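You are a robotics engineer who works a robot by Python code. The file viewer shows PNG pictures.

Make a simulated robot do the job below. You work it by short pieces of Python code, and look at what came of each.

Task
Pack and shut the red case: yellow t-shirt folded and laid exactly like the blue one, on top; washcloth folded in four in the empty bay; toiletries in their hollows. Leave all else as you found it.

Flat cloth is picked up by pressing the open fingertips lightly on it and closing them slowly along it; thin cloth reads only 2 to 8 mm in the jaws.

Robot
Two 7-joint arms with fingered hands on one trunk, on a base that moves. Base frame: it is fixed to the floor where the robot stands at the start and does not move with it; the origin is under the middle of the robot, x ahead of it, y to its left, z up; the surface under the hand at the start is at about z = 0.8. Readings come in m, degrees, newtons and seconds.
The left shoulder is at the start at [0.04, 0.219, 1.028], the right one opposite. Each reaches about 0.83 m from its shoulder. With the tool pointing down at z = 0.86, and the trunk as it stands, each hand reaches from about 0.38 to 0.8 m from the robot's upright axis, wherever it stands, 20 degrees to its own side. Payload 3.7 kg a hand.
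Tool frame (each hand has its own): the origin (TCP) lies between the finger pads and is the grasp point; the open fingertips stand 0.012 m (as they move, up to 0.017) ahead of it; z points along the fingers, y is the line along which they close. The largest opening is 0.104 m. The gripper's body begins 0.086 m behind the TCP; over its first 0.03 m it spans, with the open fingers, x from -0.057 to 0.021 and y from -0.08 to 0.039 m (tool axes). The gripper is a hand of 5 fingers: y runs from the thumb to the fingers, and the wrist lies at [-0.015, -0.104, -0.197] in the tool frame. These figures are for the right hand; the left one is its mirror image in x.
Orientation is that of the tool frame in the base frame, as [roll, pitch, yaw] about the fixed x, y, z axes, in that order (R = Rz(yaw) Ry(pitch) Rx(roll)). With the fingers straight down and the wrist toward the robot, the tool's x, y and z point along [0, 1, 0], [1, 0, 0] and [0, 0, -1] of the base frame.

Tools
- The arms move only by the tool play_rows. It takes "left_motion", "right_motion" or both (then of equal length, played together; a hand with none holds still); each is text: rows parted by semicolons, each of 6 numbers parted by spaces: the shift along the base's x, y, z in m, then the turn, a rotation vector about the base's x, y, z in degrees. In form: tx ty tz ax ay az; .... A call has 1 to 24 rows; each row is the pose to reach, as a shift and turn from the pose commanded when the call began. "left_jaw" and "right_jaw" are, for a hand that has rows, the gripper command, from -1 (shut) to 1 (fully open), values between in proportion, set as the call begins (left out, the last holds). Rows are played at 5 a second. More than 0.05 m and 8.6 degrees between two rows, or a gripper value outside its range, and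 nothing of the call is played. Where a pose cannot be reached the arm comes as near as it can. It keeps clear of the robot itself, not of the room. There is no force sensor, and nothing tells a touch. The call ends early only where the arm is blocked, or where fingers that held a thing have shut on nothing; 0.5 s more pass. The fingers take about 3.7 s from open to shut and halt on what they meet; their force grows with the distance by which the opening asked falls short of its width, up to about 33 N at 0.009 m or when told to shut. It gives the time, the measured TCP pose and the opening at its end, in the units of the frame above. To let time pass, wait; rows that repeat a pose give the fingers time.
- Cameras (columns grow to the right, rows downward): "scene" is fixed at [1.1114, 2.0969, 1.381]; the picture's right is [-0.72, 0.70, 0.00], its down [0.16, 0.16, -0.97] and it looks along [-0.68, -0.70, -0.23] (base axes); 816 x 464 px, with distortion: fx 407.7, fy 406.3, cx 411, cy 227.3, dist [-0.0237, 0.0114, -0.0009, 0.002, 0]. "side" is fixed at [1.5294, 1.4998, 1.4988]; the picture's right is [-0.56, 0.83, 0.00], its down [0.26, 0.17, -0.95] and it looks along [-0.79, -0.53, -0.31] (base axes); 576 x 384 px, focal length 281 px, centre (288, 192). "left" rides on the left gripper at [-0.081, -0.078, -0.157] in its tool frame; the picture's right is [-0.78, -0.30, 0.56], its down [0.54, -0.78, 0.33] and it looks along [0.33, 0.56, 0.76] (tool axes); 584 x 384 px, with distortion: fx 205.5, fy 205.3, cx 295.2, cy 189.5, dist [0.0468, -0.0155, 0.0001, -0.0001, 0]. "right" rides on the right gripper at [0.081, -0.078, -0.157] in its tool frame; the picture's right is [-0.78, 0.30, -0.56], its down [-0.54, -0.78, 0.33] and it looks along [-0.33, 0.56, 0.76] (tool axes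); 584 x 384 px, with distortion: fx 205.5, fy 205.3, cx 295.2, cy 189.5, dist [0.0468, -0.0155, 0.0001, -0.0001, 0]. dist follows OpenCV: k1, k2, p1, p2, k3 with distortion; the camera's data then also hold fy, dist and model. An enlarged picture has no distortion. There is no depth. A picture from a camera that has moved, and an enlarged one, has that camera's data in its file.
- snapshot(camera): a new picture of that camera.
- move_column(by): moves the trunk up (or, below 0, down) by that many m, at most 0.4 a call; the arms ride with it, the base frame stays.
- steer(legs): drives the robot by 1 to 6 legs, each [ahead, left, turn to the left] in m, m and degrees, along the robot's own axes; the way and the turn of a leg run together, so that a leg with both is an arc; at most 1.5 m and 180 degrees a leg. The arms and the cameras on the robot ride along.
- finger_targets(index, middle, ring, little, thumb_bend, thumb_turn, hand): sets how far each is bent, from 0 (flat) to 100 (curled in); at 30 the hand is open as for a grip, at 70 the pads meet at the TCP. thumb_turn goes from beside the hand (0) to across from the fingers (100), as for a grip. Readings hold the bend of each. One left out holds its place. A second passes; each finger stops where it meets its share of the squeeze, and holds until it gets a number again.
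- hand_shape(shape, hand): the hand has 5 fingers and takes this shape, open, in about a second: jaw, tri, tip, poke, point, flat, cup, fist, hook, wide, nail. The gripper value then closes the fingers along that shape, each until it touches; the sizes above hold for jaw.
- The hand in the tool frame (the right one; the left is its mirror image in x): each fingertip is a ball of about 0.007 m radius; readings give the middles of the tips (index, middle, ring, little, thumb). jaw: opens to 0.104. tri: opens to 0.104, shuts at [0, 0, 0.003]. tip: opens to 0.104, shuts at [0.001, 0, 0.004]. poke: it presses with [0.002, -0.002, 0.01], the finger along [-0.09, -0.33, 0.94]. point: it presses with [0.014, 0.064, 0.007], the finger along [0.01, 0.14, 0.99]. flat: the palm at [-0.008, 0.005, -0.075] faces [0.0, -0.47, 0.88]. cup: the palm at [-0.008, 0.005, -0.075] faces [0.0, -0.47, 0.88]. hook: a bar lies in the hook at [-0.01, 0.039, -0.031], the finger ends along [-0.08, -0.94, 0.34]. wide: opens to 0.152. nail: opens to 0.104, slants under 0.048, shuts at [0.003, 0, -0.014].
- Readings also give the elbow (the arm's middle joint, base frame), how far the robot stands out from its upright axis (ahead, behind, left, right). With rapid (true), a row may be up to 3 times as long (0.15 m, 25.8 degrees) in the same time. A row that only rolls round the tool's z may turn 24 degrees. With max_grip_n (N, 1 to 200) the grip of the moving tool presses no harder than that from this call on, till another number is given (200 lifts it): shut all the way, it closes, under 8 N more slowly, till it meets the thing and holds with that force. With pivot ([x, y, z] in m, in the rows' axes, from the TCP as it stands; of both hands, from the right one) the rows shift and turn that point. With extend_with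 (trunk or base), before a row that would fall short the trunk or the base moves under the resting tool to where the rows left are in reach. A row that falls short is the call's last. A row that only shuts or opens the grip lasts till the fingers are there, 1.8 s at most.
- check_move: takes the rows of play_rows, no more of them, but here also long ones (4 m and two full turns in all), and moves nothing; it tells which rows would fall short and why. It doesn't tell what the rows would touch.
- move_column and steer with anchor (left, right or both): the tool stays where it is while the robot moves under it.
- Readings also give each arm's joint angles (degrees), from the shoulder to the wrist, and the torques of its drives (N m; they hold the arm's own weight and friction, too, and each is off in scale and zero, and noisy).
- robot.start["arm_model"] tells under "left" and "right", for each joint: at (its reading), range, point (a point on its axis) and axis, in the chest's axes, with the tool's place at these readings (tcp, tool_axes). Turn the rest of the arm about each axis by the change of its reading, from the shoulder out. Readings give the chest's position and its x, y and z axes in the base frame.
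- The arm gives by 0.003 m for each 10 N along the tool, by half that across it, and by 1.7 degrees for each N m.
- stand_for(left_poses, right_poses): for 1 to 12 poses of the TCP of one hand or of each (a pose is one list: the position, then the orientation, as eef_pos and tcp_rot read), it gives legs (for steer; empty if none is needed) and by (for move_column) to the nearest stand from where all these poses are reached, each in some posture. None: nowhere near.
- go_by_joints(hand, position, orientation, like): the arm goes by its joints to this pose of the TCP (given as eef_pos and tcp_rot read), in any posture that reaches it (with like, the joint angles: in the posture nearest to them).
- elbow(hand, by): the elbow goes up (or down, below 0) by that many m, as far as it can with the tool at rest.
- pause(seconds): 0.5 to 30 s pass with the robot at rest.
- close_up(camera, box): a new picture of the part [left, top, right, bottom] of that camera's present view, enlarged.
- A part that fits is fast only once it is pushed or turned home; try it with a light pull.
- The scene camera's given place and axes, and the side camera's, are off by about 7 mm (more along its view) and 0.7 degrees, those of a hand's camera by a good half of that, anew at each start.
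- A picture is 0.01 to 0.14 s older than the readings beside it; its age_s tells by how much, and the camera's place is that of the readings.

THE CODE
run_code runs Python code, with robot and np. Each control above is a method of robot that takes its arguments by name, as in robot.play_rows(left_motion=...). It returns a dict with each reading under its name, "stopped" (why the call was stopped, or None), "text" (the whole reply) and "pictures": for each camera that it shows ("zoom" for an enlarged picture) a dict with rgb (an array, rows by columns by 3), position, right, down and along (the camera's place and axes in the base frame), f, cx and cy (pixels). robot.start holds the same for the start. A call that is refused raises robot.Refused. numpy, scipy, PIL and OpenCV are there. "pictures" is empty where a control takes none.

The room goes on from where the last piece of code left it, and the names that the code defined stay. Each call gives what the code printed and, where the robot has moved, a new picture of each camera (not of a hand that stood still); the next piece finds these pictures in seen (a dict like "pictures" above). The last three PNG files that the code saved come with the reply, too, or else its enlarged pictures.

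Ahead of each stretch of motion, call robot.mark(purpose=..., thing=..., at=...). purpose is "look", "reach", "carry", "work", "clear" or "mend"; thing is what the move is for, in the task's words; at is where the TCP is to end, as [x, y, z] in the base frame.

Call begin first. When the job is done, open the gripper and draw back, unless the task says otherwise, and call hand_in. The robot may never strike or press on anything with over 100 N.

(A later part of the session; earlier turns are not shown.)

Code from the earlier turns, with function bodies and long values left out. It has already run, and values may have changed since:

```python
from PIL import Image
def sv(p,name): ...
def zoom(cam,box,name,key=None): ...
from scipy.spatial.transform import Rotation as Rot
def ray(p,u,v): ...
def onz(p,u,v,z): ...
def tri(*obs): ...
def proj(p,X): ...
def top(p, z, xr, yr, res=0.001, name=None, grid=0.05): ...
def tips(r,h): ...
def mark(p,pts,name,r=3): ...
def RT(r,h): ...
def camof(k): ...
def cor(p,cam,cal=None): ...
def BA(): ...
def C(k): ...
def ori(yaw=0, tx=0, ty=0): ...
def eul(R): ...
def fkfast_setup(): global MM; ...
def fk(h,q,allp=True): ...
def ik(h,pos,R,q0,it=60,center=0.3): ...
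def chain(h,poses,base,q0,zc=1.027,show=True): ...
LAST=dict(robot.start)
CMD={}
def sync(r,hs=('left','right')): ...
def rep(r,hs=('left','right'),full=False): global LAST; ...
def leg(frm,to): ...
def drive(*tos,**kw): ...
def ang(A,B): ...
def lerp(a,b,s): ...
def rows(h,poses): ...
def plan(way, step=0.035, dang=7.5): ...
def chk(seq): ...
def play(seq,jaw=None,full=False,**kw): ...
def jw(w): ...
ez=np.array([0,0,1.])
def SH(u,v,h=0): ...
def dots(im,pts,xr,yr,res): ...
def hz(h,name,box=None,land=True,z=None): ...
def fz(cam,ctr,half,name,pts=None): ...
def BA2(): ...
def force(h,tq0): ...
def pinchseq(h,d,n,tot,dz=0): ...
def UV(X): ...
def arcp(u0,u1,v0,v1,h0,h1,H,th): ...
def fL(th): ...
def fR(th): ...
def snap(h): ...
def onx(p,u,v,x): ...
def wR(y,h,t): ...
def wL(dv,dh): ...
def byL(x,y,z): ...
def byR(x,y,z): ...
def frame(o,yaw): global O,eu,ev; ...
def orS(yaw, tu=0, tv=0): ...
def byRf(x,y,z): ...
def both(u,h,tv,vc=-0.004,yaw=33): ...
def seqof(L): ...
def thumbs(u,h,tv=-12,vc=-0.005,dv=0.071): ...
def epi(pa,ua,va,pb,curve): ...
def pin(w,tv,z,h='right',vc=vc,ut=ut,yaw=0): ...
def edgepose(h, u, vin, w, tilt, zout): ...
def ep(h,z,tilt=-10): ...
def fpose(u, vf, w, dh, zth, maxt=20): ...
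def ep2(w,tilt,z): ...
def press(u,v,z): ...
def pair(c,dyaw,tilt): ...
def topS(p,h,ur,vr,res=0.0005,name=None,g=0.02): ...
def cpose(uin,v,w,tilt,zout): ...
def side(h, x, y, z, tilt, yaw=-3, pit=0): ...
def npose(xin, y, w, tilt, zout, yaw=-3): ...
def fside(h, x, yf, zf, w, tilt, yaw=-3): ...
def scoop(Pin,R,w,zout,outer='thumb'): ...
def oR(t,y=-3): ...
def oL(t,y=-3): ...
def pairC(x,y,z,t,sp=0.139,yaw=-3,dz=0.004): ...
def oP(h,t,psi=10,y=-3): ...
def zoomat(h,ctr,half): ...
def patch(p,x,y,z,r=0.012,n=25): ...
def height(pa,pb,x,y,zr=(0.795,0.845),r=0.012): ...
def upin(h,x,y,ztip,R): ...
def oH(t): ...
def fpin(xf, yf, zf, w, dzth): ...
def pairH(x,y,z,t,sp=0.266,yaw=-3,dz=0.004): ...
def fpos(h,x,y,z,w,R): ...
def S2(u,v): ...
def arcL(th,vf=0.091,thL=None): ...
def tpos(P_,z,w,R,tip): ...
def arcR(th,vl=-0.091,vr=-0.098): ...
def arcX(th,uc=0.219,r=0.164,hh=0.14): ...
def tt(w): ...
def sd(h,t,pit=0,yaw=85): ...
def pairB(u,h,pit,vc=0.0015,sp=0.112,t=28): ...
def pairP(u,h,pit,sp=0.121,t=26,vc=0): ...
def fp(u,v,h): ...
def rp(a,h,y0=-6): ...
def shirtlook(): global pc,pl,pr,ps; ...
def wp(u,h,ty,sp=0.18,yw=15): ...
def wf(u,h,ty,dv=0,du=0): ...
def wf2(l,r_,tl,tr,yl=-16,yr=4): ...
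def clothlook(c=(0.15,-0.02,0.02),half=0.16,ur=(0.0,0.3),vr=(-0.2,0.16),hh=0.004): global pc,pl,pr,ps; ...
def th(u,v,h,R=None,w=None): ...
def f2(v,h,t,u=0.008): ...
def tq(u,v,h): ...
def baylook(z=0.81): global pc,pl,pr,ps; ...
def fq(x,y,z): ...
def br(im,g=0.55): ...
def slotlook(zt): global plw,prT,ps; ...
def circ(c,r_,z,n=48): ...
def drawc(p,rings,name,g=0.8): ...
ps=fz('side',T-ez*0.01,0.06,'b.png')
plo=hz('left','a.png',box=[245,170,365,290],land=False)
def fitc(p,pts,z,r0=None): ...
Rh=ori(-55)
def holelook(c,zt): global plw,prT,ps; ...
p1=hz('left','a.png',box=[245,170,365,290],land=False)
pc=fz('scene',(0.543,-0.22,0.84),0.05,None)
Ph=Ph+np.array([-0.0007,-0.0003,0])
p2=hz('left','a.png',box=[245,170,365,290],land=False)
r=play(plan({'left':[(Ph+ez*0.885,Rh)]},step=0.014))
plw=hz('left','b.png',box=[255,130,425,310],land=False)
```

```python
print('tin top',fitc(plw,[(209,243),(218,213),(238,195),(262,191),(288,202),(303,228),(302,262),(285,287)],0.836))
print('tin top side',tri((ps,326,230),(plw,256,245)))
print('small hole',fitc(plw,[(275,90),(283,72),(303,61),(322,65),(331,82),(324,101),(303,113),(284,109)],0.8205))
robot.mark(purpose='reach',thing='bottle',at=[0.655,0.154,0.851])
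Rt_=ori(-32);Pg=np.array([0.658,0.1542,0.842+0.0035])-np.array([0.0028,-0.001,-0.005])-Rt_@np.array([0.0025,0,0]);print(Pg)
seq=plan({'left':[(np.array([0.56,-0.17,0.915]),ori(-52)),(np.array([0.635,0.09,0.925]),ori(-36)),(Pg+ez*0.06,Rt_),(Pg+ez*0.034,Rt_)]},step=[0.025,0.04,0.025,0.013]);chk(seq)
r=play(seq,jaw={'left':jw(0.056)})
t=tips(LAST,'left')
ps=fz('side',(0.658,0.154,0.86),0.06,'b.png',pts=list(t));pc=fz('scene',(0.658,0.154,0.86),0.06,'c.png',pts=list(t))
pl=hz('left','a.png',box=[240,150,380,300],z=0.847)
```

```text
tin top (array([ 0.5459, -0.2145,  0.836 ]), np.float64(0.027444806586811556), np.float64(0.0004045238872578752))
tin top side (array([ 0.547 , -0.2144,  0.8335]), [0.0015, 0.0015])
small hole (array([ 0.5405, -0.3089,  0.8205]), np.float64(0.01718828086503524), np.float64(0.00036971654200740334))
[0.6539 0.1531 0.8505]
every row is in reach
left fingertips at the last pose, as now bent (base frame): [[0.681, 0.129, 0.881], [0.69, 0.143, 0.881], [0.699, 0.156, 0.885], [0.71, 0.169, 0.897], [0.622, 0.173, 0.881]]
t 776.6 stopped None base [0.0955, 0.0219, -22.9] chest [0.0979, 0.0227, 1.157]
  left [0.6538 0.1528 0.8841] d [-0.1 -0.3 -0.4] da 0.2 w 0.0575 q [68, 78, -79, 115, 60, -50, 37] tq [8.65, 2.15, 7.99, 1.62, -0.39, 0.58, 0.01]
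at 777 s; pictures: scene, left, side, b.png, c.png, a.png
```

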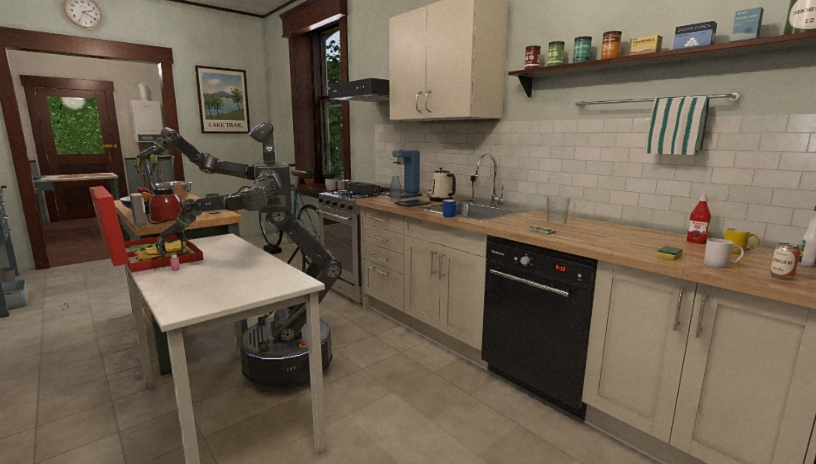

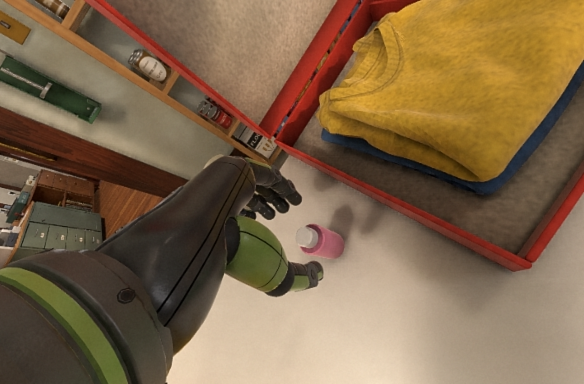

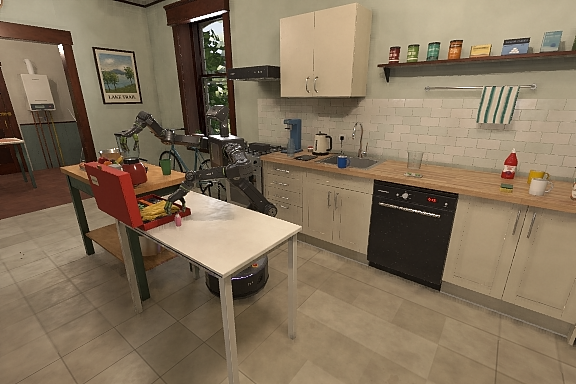

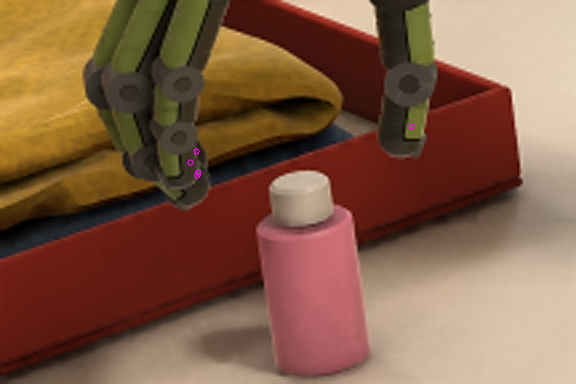

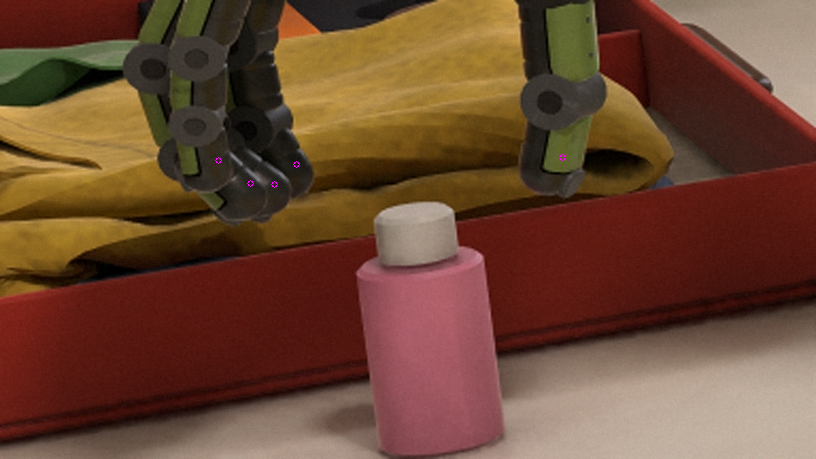

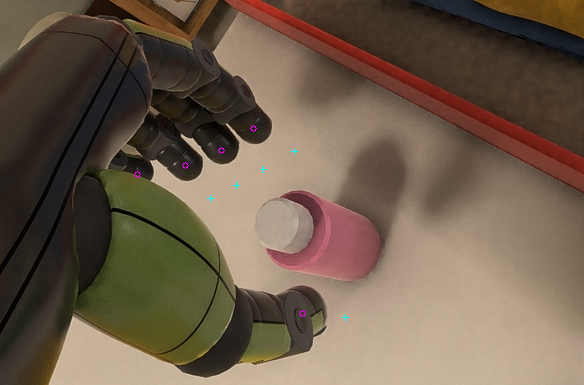

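```python
cb=onz(pl,278,224,0.871);X1,e=tri((ps,402,140),(pc,548,173));print(cb.round(4),X1-t[4],e)
c1=np.array([0.658,0.1542])-(X1-t[4])[:2];cc=(c1+cb[:2])/2;print(c1,cc)
Pg=np.r_[cc,0.8495]-Rt_@np.array([0.0015,0,0]);print(Pg)
r=play(plan({'left':[(Pg+ez*0.025,Rt_),(Pg,Rt_)]},step=0.009),jaw={'left':jw(0.044)})
r=play({'left':[(Pg,Rt_)]*6},jaw={'left':-1},max_grip_n=8,full=True)
robot.mark(purpose='carry',thing='bottle',at=[0.54,-0.31,0.856])
if r['left_width']>0.02:
    r=play(plan({'left':[(Pg+ez*0.015,Rt_),(Pg+ez*0.045,Rt_)]},step=[0.006,0.013]),full=True)
T=np.array(LAST['left_eef_pos'])
ps=fz('side',T-ez*0.02,0.07,'b.png');pc=fz('scene',T-ez*0.02,0.07,'c.png')
plo=hz('left','a.png',box=[255,185,355,285],land=False)
```

```text
[0.6539 0.1551 0.871 ] [ 0.0039 -0.0006 -0.0042] [0.0001, 0.0001]
[0.6541 0.1548] [0.654 0.155]
[0.6532 0.1537 0.8495]
t 778.0 stopped None base [0.0955, 0.0219, -22.9] chest [0.0978, 0.0225, 1.1583]
  left [0.6535 0.1535 0.85  ] d [ 0.3 -0.2  0.5] da 0.2 w 0.0435 q [66, 77, -84, 113, 54, -45, 40] tq [8.74, 2.99, 7.93, 1.88, -0.29, 0.55, -0.03]
t 780.4 stopped None base [0.0955, 0.0219, -22.9] chest [0.0977, 0.0225, 1.1582]
  left [0.6533 0.1537 0.8501] d [ 0.1 -0.   0.6] da 0.2 w 0.0254 q [65, 77, -84, 113, 54, -45, 40] tq [9.05, 2.78, 7.8, 1.67, -0.27, 0.61, -0.03]
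    bend [61.0, 60.0, 65.0, 65.0, 59.0, 100.0] tips [[-0.0063, 0.0187, 0.0039], [0.0112, 0.0202, 0.0037], [0.0269, 0.0136, -0.0001], [0.0417, 0.0145, -0.0117], [-0.0006, -0.0209, 0.0028]] elbow [0.412, 0.457, 1.1228]
t 782.0 stopped None base [0.0955, 0.0219, -22.9] chest [0.0977, 0.0225, 1.1582]
  left [0.6528 0.1537 0.8945] d [-0.4 -0.  -0. ] da 0.3 w 0.0254 q [70, 79, -80, 116, 61, -51, 37] tq [9.33, 2.49, 8.23, 1.46, -0.29, 0.77, -0.08]
    bend [61.0, 60.0, 65.0, 65.0, 59.0, 100.0] tips [[-0.0063, 0.0187, 0.0039], [0.0112, 0.0202, 0.0037], [0.0269, 0.0136, -0.0001], [0.0417, 0.0145, -0.0117], [-0.0006, -0.0209, 0.0028]] elbow [0.4071, 0.4619, 1.1339]
at 782 s; pictures: scene, left, side, b.png, c.png, a.png
```

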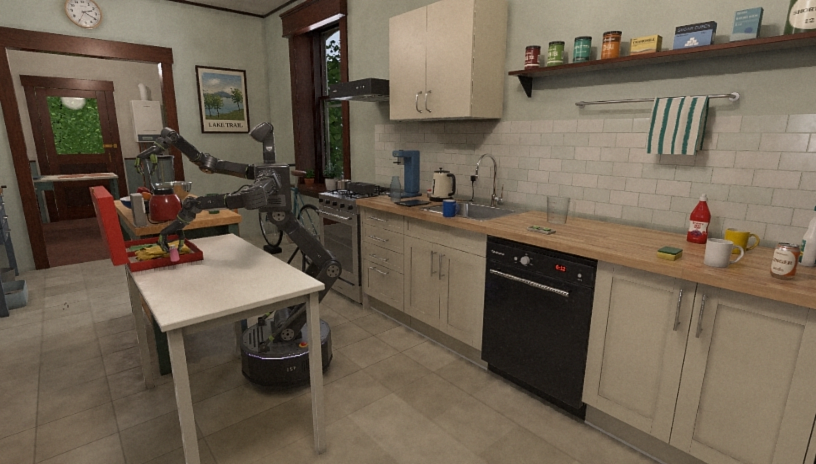

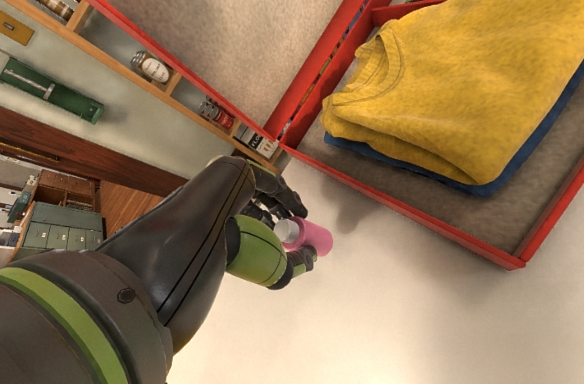

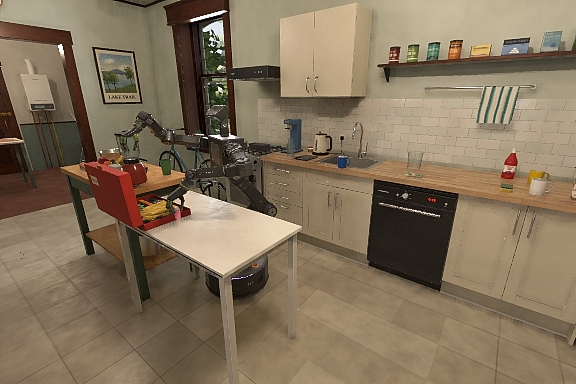

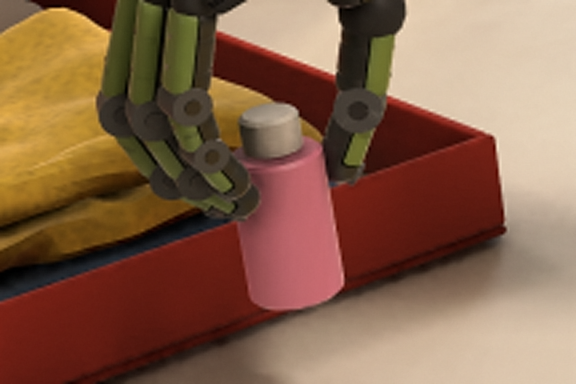

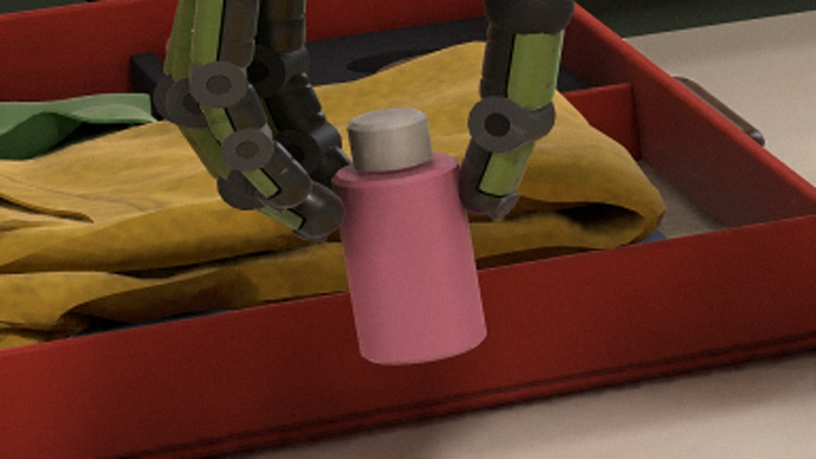

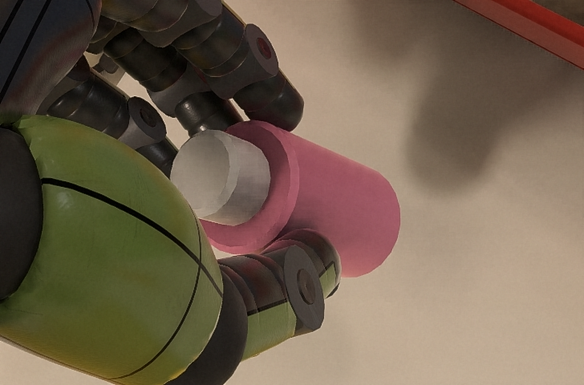

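```python
Rl=RT(LAST,'left')
Xt,e=tri((ps,268,116),(pc,388,120));Xb,e2=tri((ps,297,289),(pc,423,344));ax=(Xt-Xb)/np.linalg.norm(Xt-Xb);print(Xt.round(4),Xb.round(4),e,e2,'axis',ax.round(3),'tool',(Rl.T@ax).round(3))
cb,_,res=fitc(plo,[(378,171),(393,187),(401,212),(398,240),(384,263),(362,276),(344,276)],T[2]-0.0475,0.0158);print('bottom',(Rl.T@(cb-T)).round(4),res)
ct,rr,res=fitc(plo,[(170,172),(178,148),(196,133),(217,133),(229,155),(228,190),(212,212),(190,211)],T[2]+0.0205);print('top',(Rl.T@(ct-T)).round(4),rr,res)
ax2=(ct-cb)/np.linalg.norm(ct-cb);print((Rl.T@ax2).round(3))
```

```text
[0.6578 0.154  0.91  ] [0.6559 0.1541 0.8427] [0.0001, 0.0001] [0.0001, 0.0001] axis [ 0.027 -0.002  1.   ] tool [ 0.009  0.02  -1.   ]
bottom [ 0.0023 -0.0005  0.0475] 0.0001616400575813956
top [ 0.0041  0.0009 -0.0205] 0.009084338440247497 0.0007665187525225867
[ 0.027  0.021 -0.999]
at 782 s; pictures: none, as the robot has not moved
```

```python
axT=np.array([0.017,0.02,-1]);axT/=np.linalg.norm(axT);Rh0=ori(-50);a_=Rh0@axT
Rh=Rot.from_rotvec(np.cross(a_,ez)).as_matrix()@Rh0
BOT=np.array([0.0023,-0.0005,0.0475]);HS=np.array([0.5407,-0.3088])
def bp(z,d=(0,0)): return (np.r_[HS+np.array(d),z]-Rh@BOT,Rh)
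seq=plan({'left':[(np.array([0.645,0.13,0.94]),ori(-34)),(np.array([0.56,-0.19,0.945]),ori(-46)),bp(0.87),bp(0.829)]},step=[0.02,0.035,0.028,0.012]);chk(seq)
r=play(seq)
plw=hz('left','a.png',box=[280,195,370,285],land=False);Image.fromarray(br(plw['rgb'],0.5)).save('a.png')
ps=fz('side',(0.54,-0.315,0.835),0.06,None);Image.fromarray(br(ps['rgb'],0.6)).save('c.png')
```

```text
every row is in reach
left fingertips at the last pose, as now bent (base frame): [[0.545, -0.328, 0.873], [0.559, -0.319, 0.873], [0.567, -0.304, 0.877], [0.579, -0.295, 0.889], [0.524, -0.295, 0.873]]
t 787.5 stopped None base [0.0955, 0.0219, -22.9] chest [0.0979, 0.0197, 1.1574]
  left [ 0.5382 -0.3111  0.8764] d [ 0.2 -0.6 -0.1] da 0.2 w 0.0235 q [76, 1, -87, 76, 45, -65, 54] tq [16.38, -3.0, 7.84, 2.37, -0.5, 0.58, -0.08]
at 788 s; pictures: scene, left, side, a.png, c.png
```

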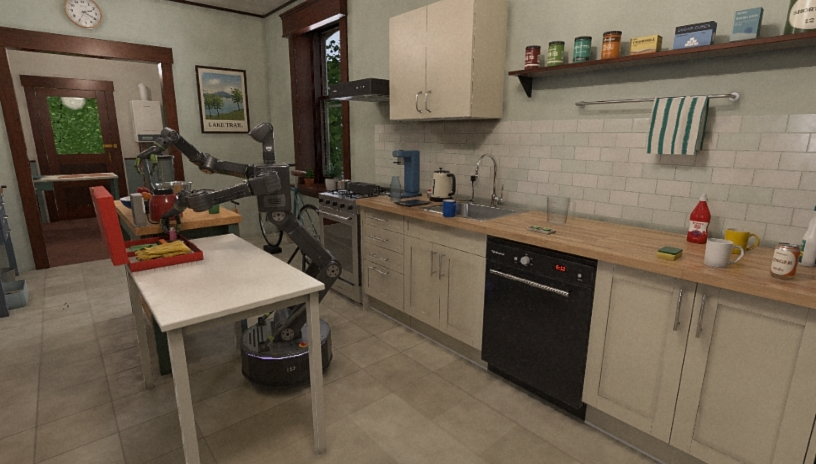

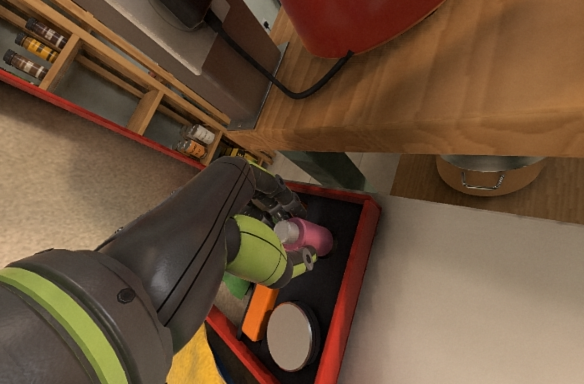

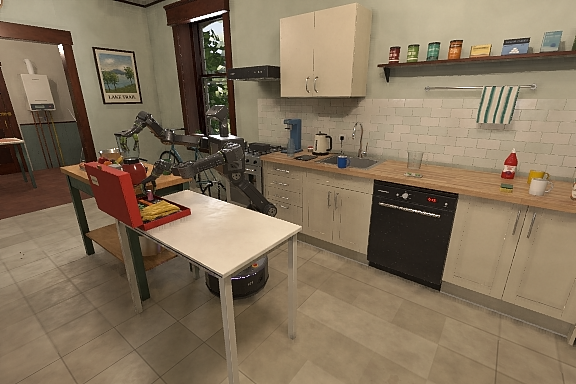

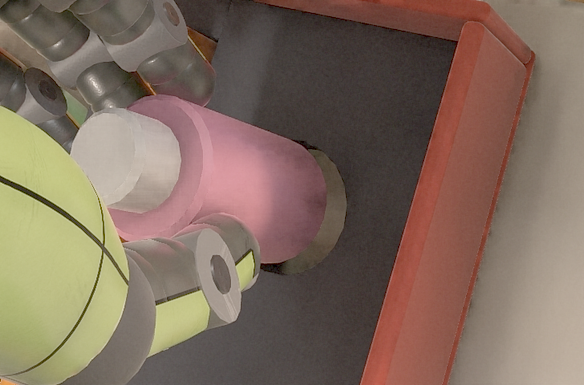

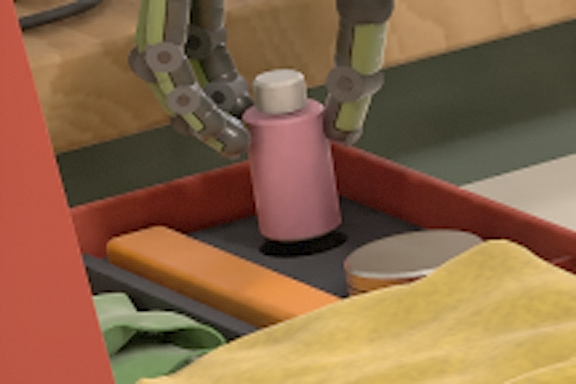

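```python
T=np.array(LAST['left_eef_pos'])
h_=fitc(plw,[(300,140),(322,150),(338,172),(346,202),(340,235),(322,260),(298,273),(275,275)],0.8205,0.0173);print(h_)
print(fitc(plw,[(300,140),(322,150),(338,172),(346,202),(340,235),(322,260),(298,273),(275,275)],0.8205))
b_=fitc(plw,[(300,144),(316,160),(326,190),(323,220),(308,245),(286,261),(265,264)],T[2]-0.0475,0.0158);print(b_)
print('side: hole',onz(ps,304,243,0.816).round(4),'bottle',[onz(ps,300,226,z).round(4) for z in (0.824,0.825)])
```

```text
(array([ 0.5412, -0.309 ,  0.8205]), 0.0173, np.float64(0.000501133459303478))
(array([ 0.5418, -0.309 ,  0.8205]), np.float64(0.017763601589537985), np.float64(0.00016548575356881493))
(array([ 0.5412, -0.3094,  0.8289]), 0.0158, np.float64(0.00027496411323463255))
side: hole [ 0.54   -0.3143  0.816 ] bottle [array([ 0.5405, -0.3144,  0.824 ]), array([ 0.5419, -0.3117,  0.825 ])]
at 788 s; pictures: none, as the robot has not moved
```

```python
d=(0.0003,0.0004)
r=play(plan({'left':[bp(0.818,d)]},step=0.003))
dz=r['left_eef_pos'][2]-CMD['left'][0][2];print(dz)
if dz<0.0012:
    r=play(plan({'left':[bp(0.8075,d)]},step=0.003));dz=r['left_eef_pos'][2]-CMD['left'][0][2];print(dz)
plw=hz('left','a.png',box=[280,195,370,285],land=False);Image.fromarray(br(plw['rgb'],0.5)).save('a.png')
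ps=fz('side',(0.54,-0.315,0.835),0.06,None);Image.fromarray(br(ps['rgb'],0.6)).save('c.png')
```

```text
t 788.6 stopped None base [0.0955, 0.0219, -22.9] chest [0.0979, 0.0197, 1.1574]
  left [ 0.5382 -0.3102  0.8659] d [-0.1 -0.1  0.4] da 0.2 w 0.0235 q [75, 1, -88, 76, 44, -64, 55] tq [15.92, -3.26, 7.54, 2.21, -0.63, 0.58, 0.01]
0.0004454381870450108
t 789.9 stopped None base [0.0955, 0.0218, -22.9] chest [0.0976, 0.0198, 1.1575]
  left [ 0.5378 -0.3104  0.8567] d [-0.5 -0.3  1.7] da 0.2 w 0.0235 q [74, 1, -88, 75, 43, -64, 55] tq [14.42, -2.87, 6.42, 2.26, -0.23, 0.26, -0.05]
0.0017454381870449787
at 790 s; pictures: scene, left, side, a.png, c.png
```

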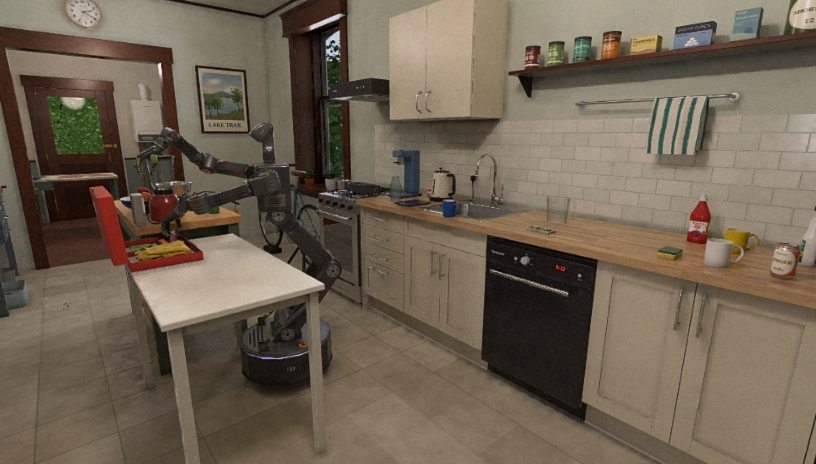

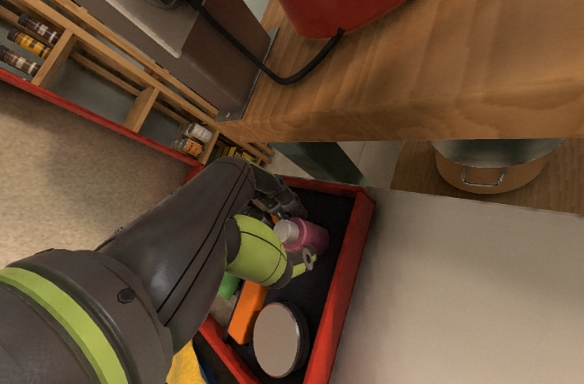

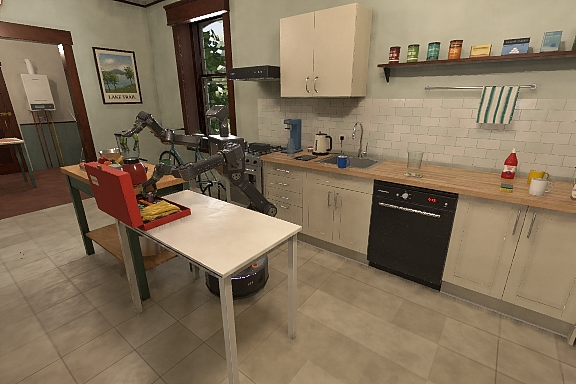

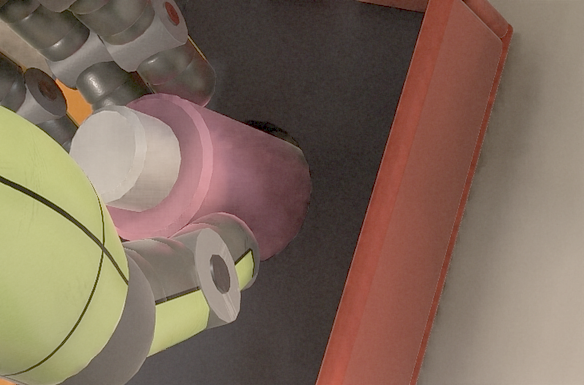

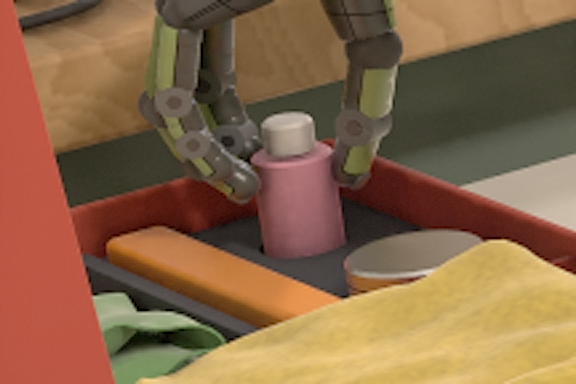

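```python
print(tips(LAST,'left').round(4))
p1=fz('side',(0.54,-0.28,0.85),0.15,'a.png')
p2=fz('scene',(0.54,-0.28,0.85),0.15,'b.png')
p3=snap('left');Image.fromarray(p3['rgb']).resize((1168,768),Image.LANCZOS).save('c.png')
```

```text
[[ 0.5455 -0.3266  0.852 ]
 [ 0.5593 -0.3186  0.8531]
 [ 0.5665 -0.3033  0.8575]
 [ 0.5787 -0.2947  0.8695]
 [ 0.524  -0.2948  0.8535]]
at 790 s; pictures: a.png, b.png, c.png
```

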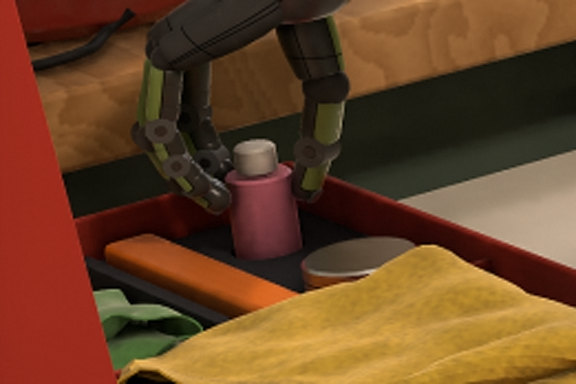

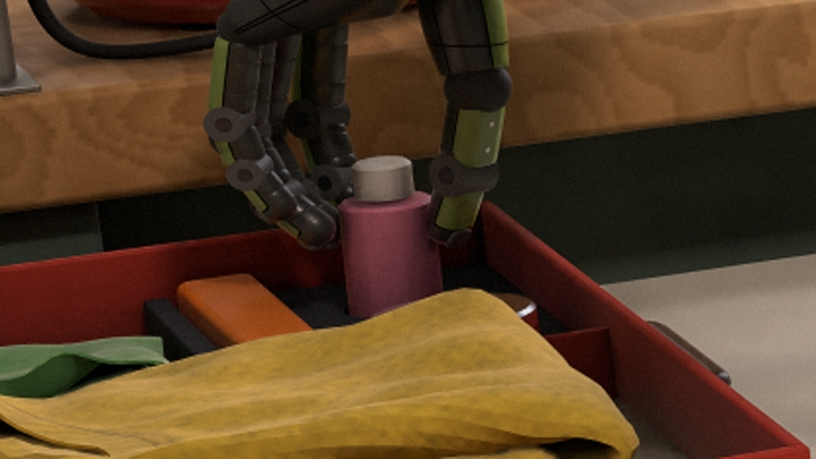

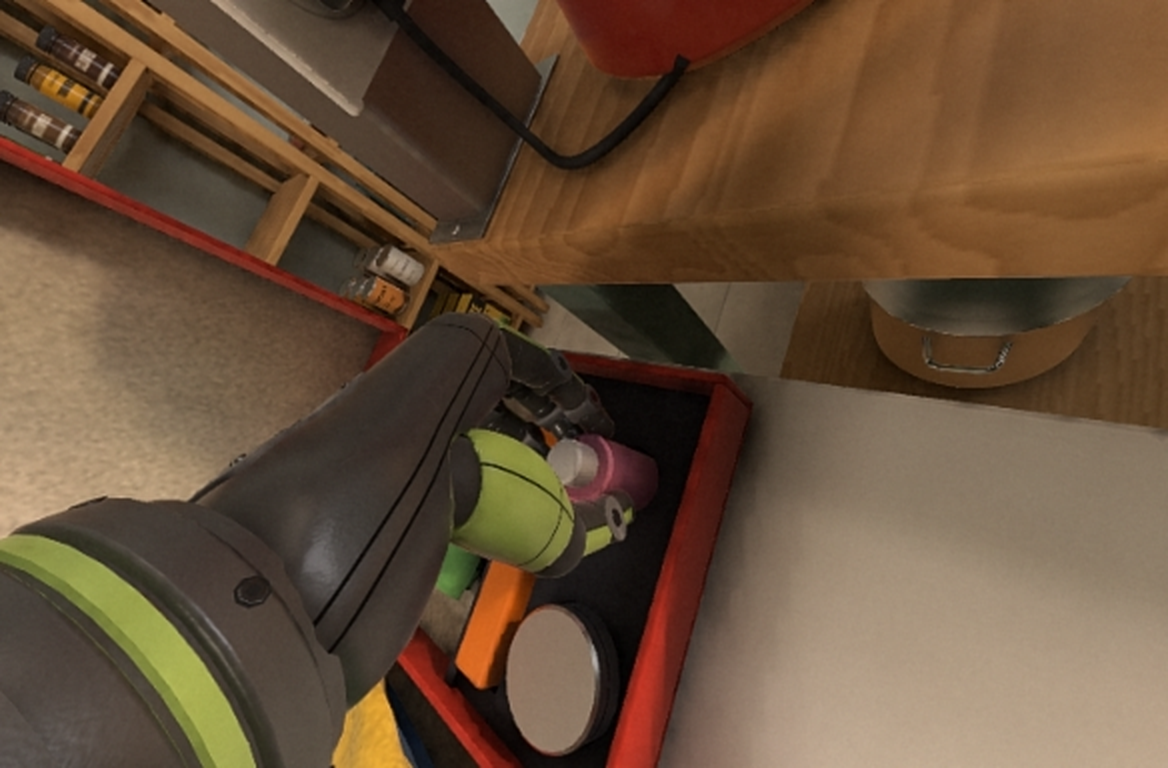

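```python
p0,R_=CMD['left']
robot.mark(purpose='clear',thing='pink bottle',at=(p0+[0,0,0.075]).round(3).tolist())
r=play({'left':[(p0+[0,0,0.001],R_)]*3},jaw={'left':jw(0.046)},full=True)
print(r['left_width'])
if r['left_width']>0.036:
    sync(LAST,('left',))
    r=play(plan({'left':[(p0+[0,0,0.025],R_),(p0+[0,0,0.075],R_)]},step=[0.012,0.025]))
p1=fz('side',(0.54,-0.28,0.85),0.15,'a.png')
p2=fz('scene',(0.54,-0.28,0.85),0.15,'b.png')
```

```text
t 791.0 stopped None base [0.0955, 0.0219, -22.9] chest [0.0978, 0.0197, 1.1574]
  left [ 0.5383 -0.3102  0.8561] d [-0.  -0.1  0.1] da 0.2 w 0.0443 q [74, 1, -88, 75, 43, -64, 55] tq [16.0, -3.88, 7.42, 2.38, -0.56, 0.51, -0.03]
    bend [52.0, 52.0, 52.0, 53.0, 53.0, 100.0] tips [[-0.0066, 0.0305, 0.0039], [0.0109, 0.0304, 0.0038], [0.027, 0.0301, -0.0003], [0.042, 0.0315, -0.0119], [0.0005, -0.0313, 0.0025]] elbow [0.4919, 0.074, 1.071]
0.0443
t 792.2 stopped None base [0.0955, 0.0219, -22.9] chest [0.0977, 0.0198, 1.1565]
  left [ 0.538  -0.3106  0.93  ] d [-0.3 -0.5  0. ] da 0.2 w 0.0448 q [81, 1, -84, 78, 50, -70, 53] tq [15.93, -3.16, 7.64, 1.54, -0.54, 0.56, -0.08]
at 792 s; pictures: scene, left, side, a.png, b.png
```

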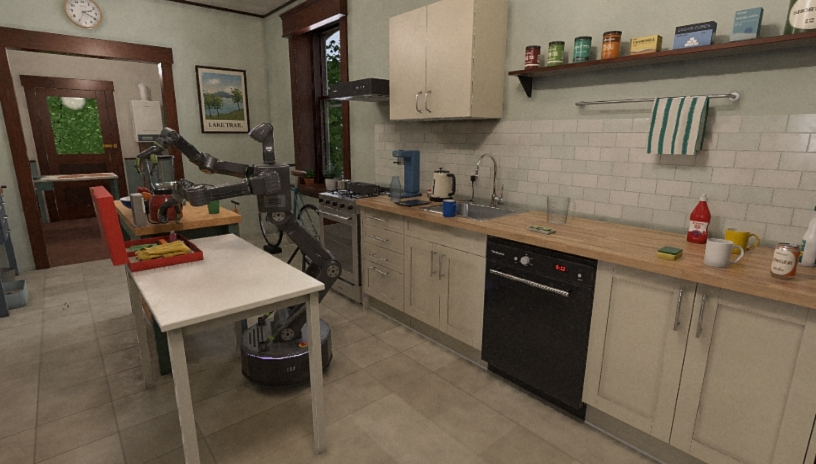

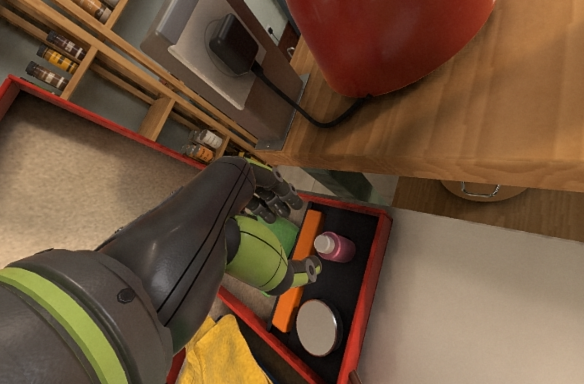

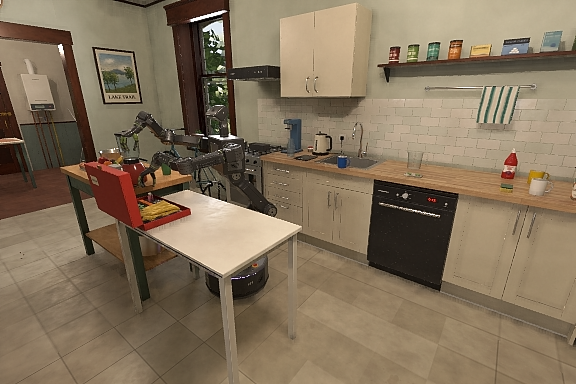

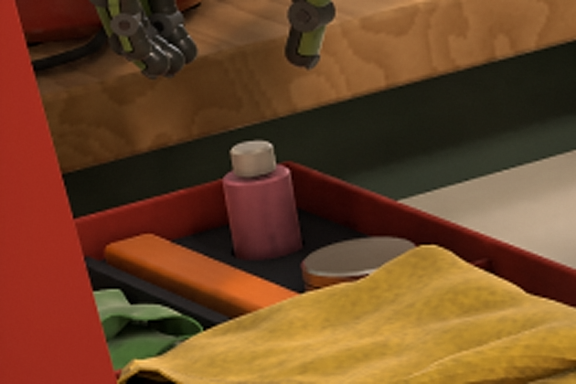

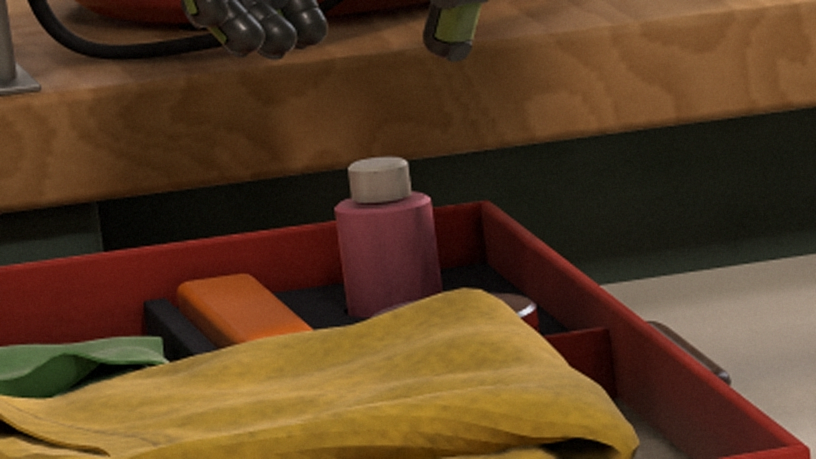

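```python
p3=snap('right');Image.fromarray(br(p3['rgb'],0.8)).resize((1168,768),Image.LANCZOS).save('c.png')
p1=fz('side',(0.85,-0.16,1.10),0.12,'a.png')
p2=fz('scene',(0.72,-0.1,0.97),0.36,'b.png')
```

```text
at 792 s; pictures: c.png, a.png, b.png
```

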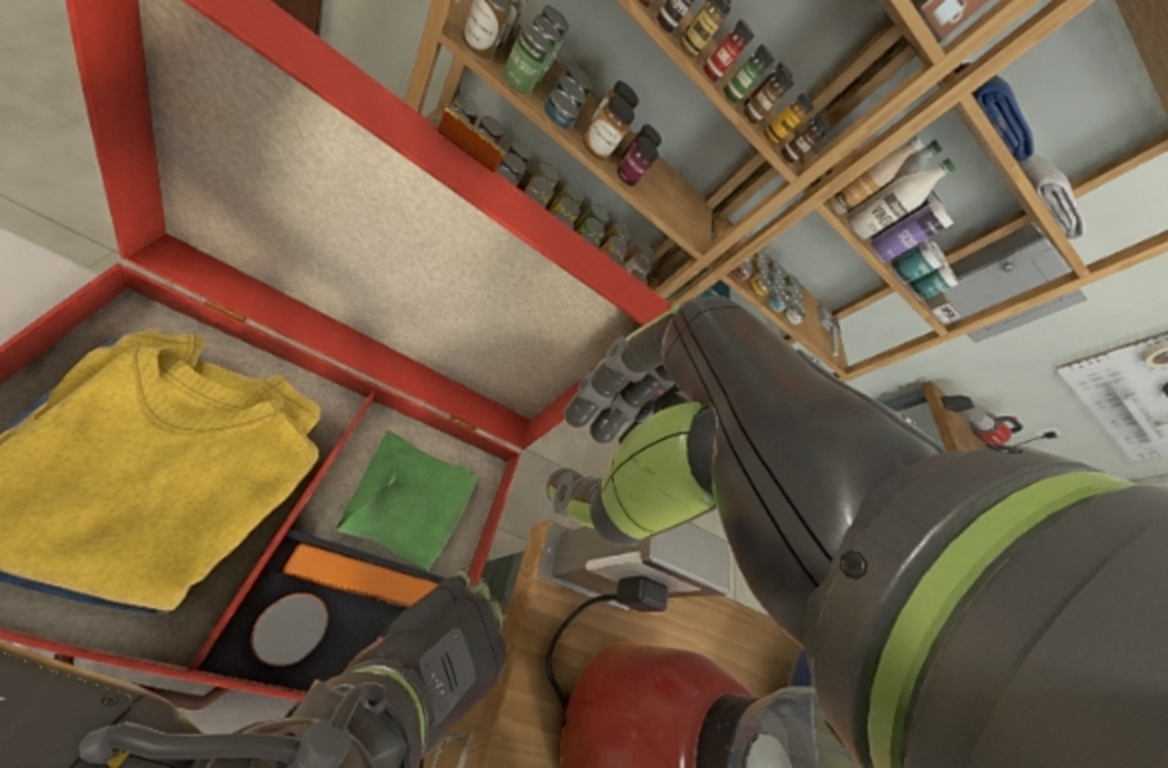

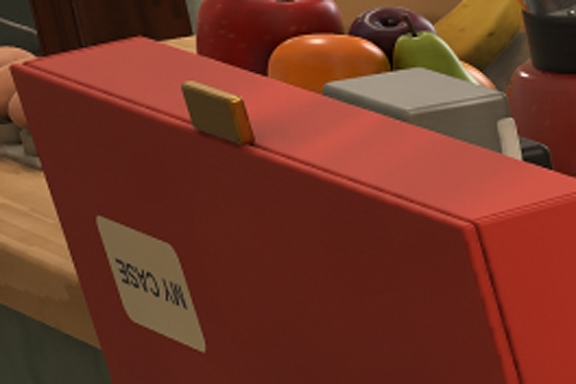

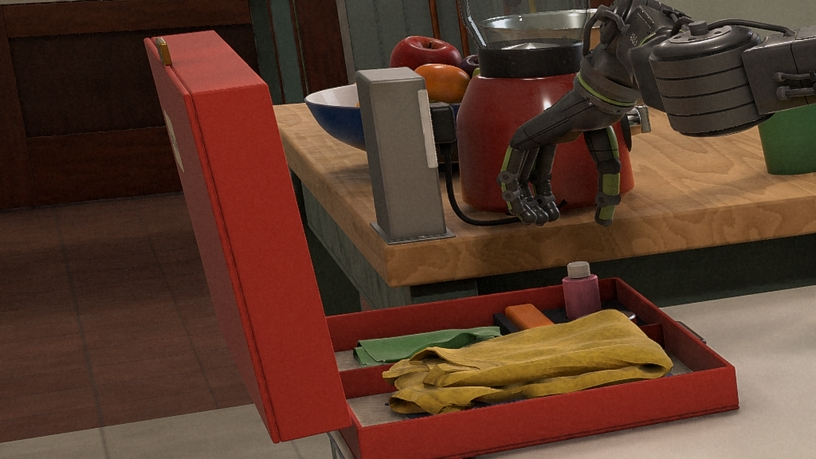

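```python
tA=fz('side',(0.872,-0.16,1.135),0.06)
tB=fz('scene',(0.872,-0.16,1.135),0.06)
hA=fz('side',(0.825,0.064,0.84),0.06)
hB=fz('scene',(0.825,0.064,0.84),0.06)
def pad(a,b,name):
    A=Image.fromarray(br(a['rgb'],0.75));B=Image.fromarray(br(b['rgb'],0.75))
    im=Image.new('RGB',(A.width+B.width,max(A.height,B.height)));im.paste(A,(0,0));im.paste(B,(A.width,0));im.save(name);print(A.size,B.size)
pad(tA,tB,'a.png');pad(hA,hB,'b.png')
print(MM['right'][7])
```

```text
Traceback (most recent call last):
  File "code291", line 1, in <module>
    tA=fz('side',(0.872,-0.16,1.135),0.06)
TypeError: fz() missing 1 required positional argument: 'name'
at 792 s; pictures: none, as the robot has not moved
```

```python
tA=fz('side',(0.872,-0.16,1.135),0.06,None)
tB=fz('scene',(0.872,-0.16,1.135),0.06,None)
hA=fz('side',(0.825,0.064,0.84),0.06,None)
hB=fz('scene',(0.825,0.064,0.84),0.06,None)
def pad(a,b,name):
    A=Image.fromarray(br(a['rgb'],0.75));B=Image.fromarray(br(b['rgb'],0.75))
    im=Image.new('RGB',(A.width+B.width,max(A.height,B.height)));im.paste(A,(0,0));im.paste(B,(A.width,0));im.save(name);print(A.size,B.size)
pad(tA,tB,'a.png');pad(hA,hB,'b.png')
print(MM['right'][7])
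```

```text
(576, 384) (816, 459)
(576, 384) (816, 459)
[[ -66.  170.]
 [ -23.  147.]
 [-147.  147.]
 [   2.  144.]
 [-164.  164.]
 [-115.  115.]
 [-172.  172.]]
at 792 s; pictures: a.png, b.png
```

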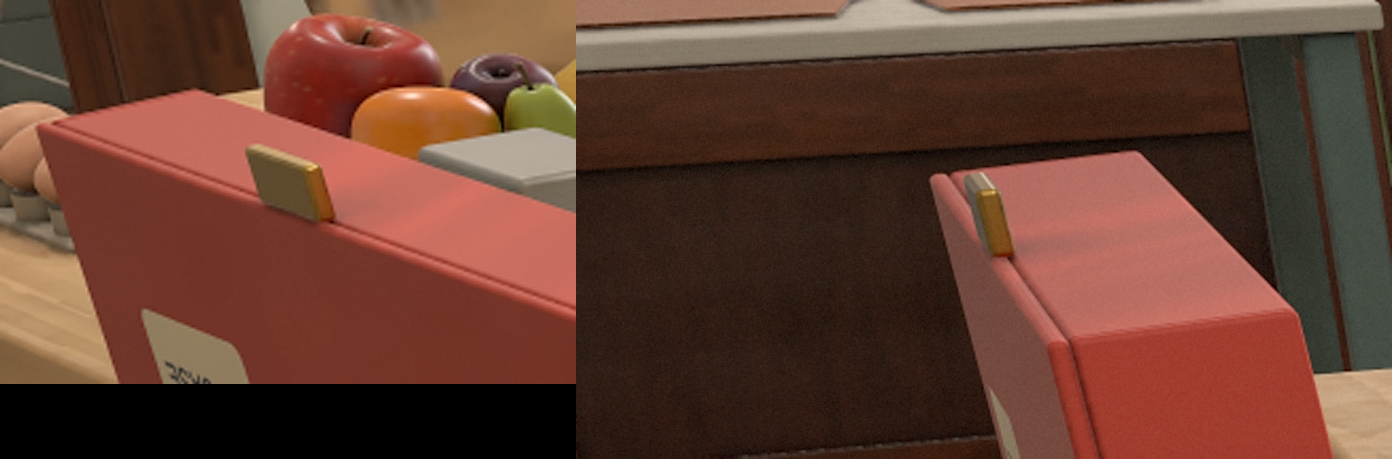

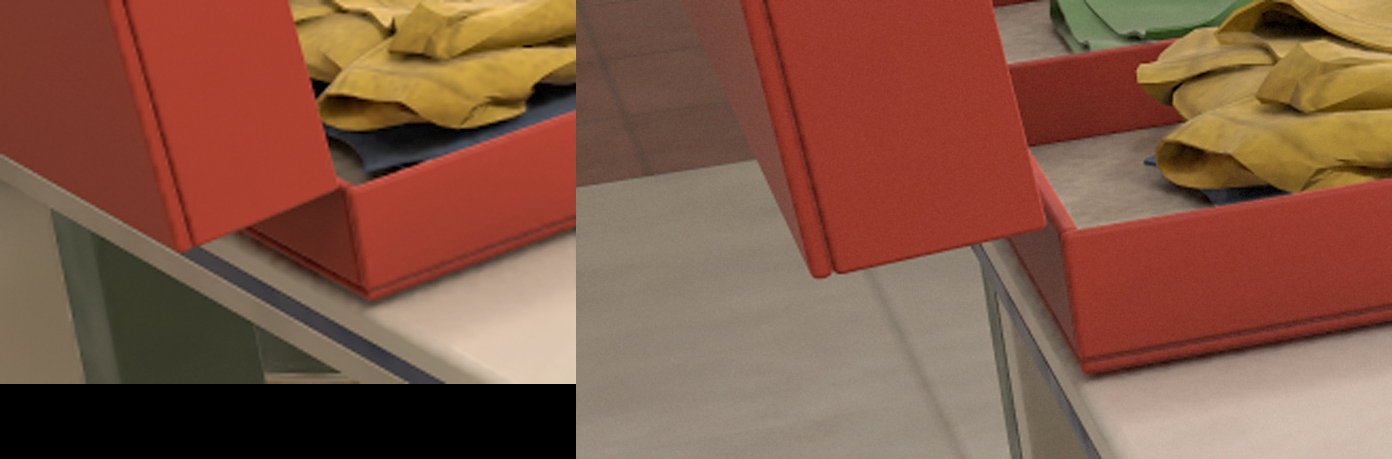

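```python
for n,a,b in [('tab top outer',(306,168),(401,194)),('tab top inner',(319,165),(422,190)),('tab base outer',(320,223),(416,257)),('tab base inner',(333,219),(437,254)),('tab far top outer',(246,147),(389,175)),('lid far outer',(37,126),(354,175)),('lid far inner',(196,90),(563,151))]:
    print(n,tri((tA,*a),(tB,*b)))
for n,a,b in [('lid low outer',(178,251),(237,278)),('lid low inner',(338,189),(469,227)),('BL top',(347,192),(486,235)),('BL bot',(368,301),(509,374))]:
    print(n,tri((hA,*a),(hB,*b)))
cA=fz('side',(0.86,0.066,1.12),0.06,None);cB=fz('scene',(0.86,0.066,1.12),0.06,None);pad(cA,cB,'a.png')
fA=fz('side',(0.518,0.084,0.83),0.06,None);fB=fz('scene',(0.518,0.084,0.83),0.06,None);pad(fA,fB,'b.png')
```

```text
tab top outer (array([ 0.8759, -0.1363,  1.1495]), [0.0004, 0.0004])
tab top inner (array([ 0.8709, -0.1384,  1.1496]), [0.0, 0.0])
tab base outer (array([ 0.8749, -0.1371,  1.1308]), [0.0001, 0.0001])
tab base inner (array([ 0.8698, -0.1395,  1.1309]), [0.0, 0.0])
tab far top outer (array([ 0.8727, -0.1858,  1.1498]), [0.0002, 0.0002])
lid far outer (array([ 0.8602, -0.3862,  1.1295]), [0.0001, 0.0001])
lid far inner (array([ 0.8059, -0.3886,  1.1326]), [0.0002, 0.0002])
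lid low outer (array([0.8667, 0.0641, 0.8396]), [0.0004, 0.0004])
lid low inner (array([0.8135, 0.0686, 0.8432]), [0.0001, 0.0001])
BL top (array([0.8094, 0.0657, 0.8394]), [0.0001, 0.0001])
BL bot (array([0.8089, 0.0655, 0.7979]), [0.0001, 0.0001])
(576, 384) (816, 459)
(576, 384) (816, 459)
at 792 s; pictures: a.png, b.png
```

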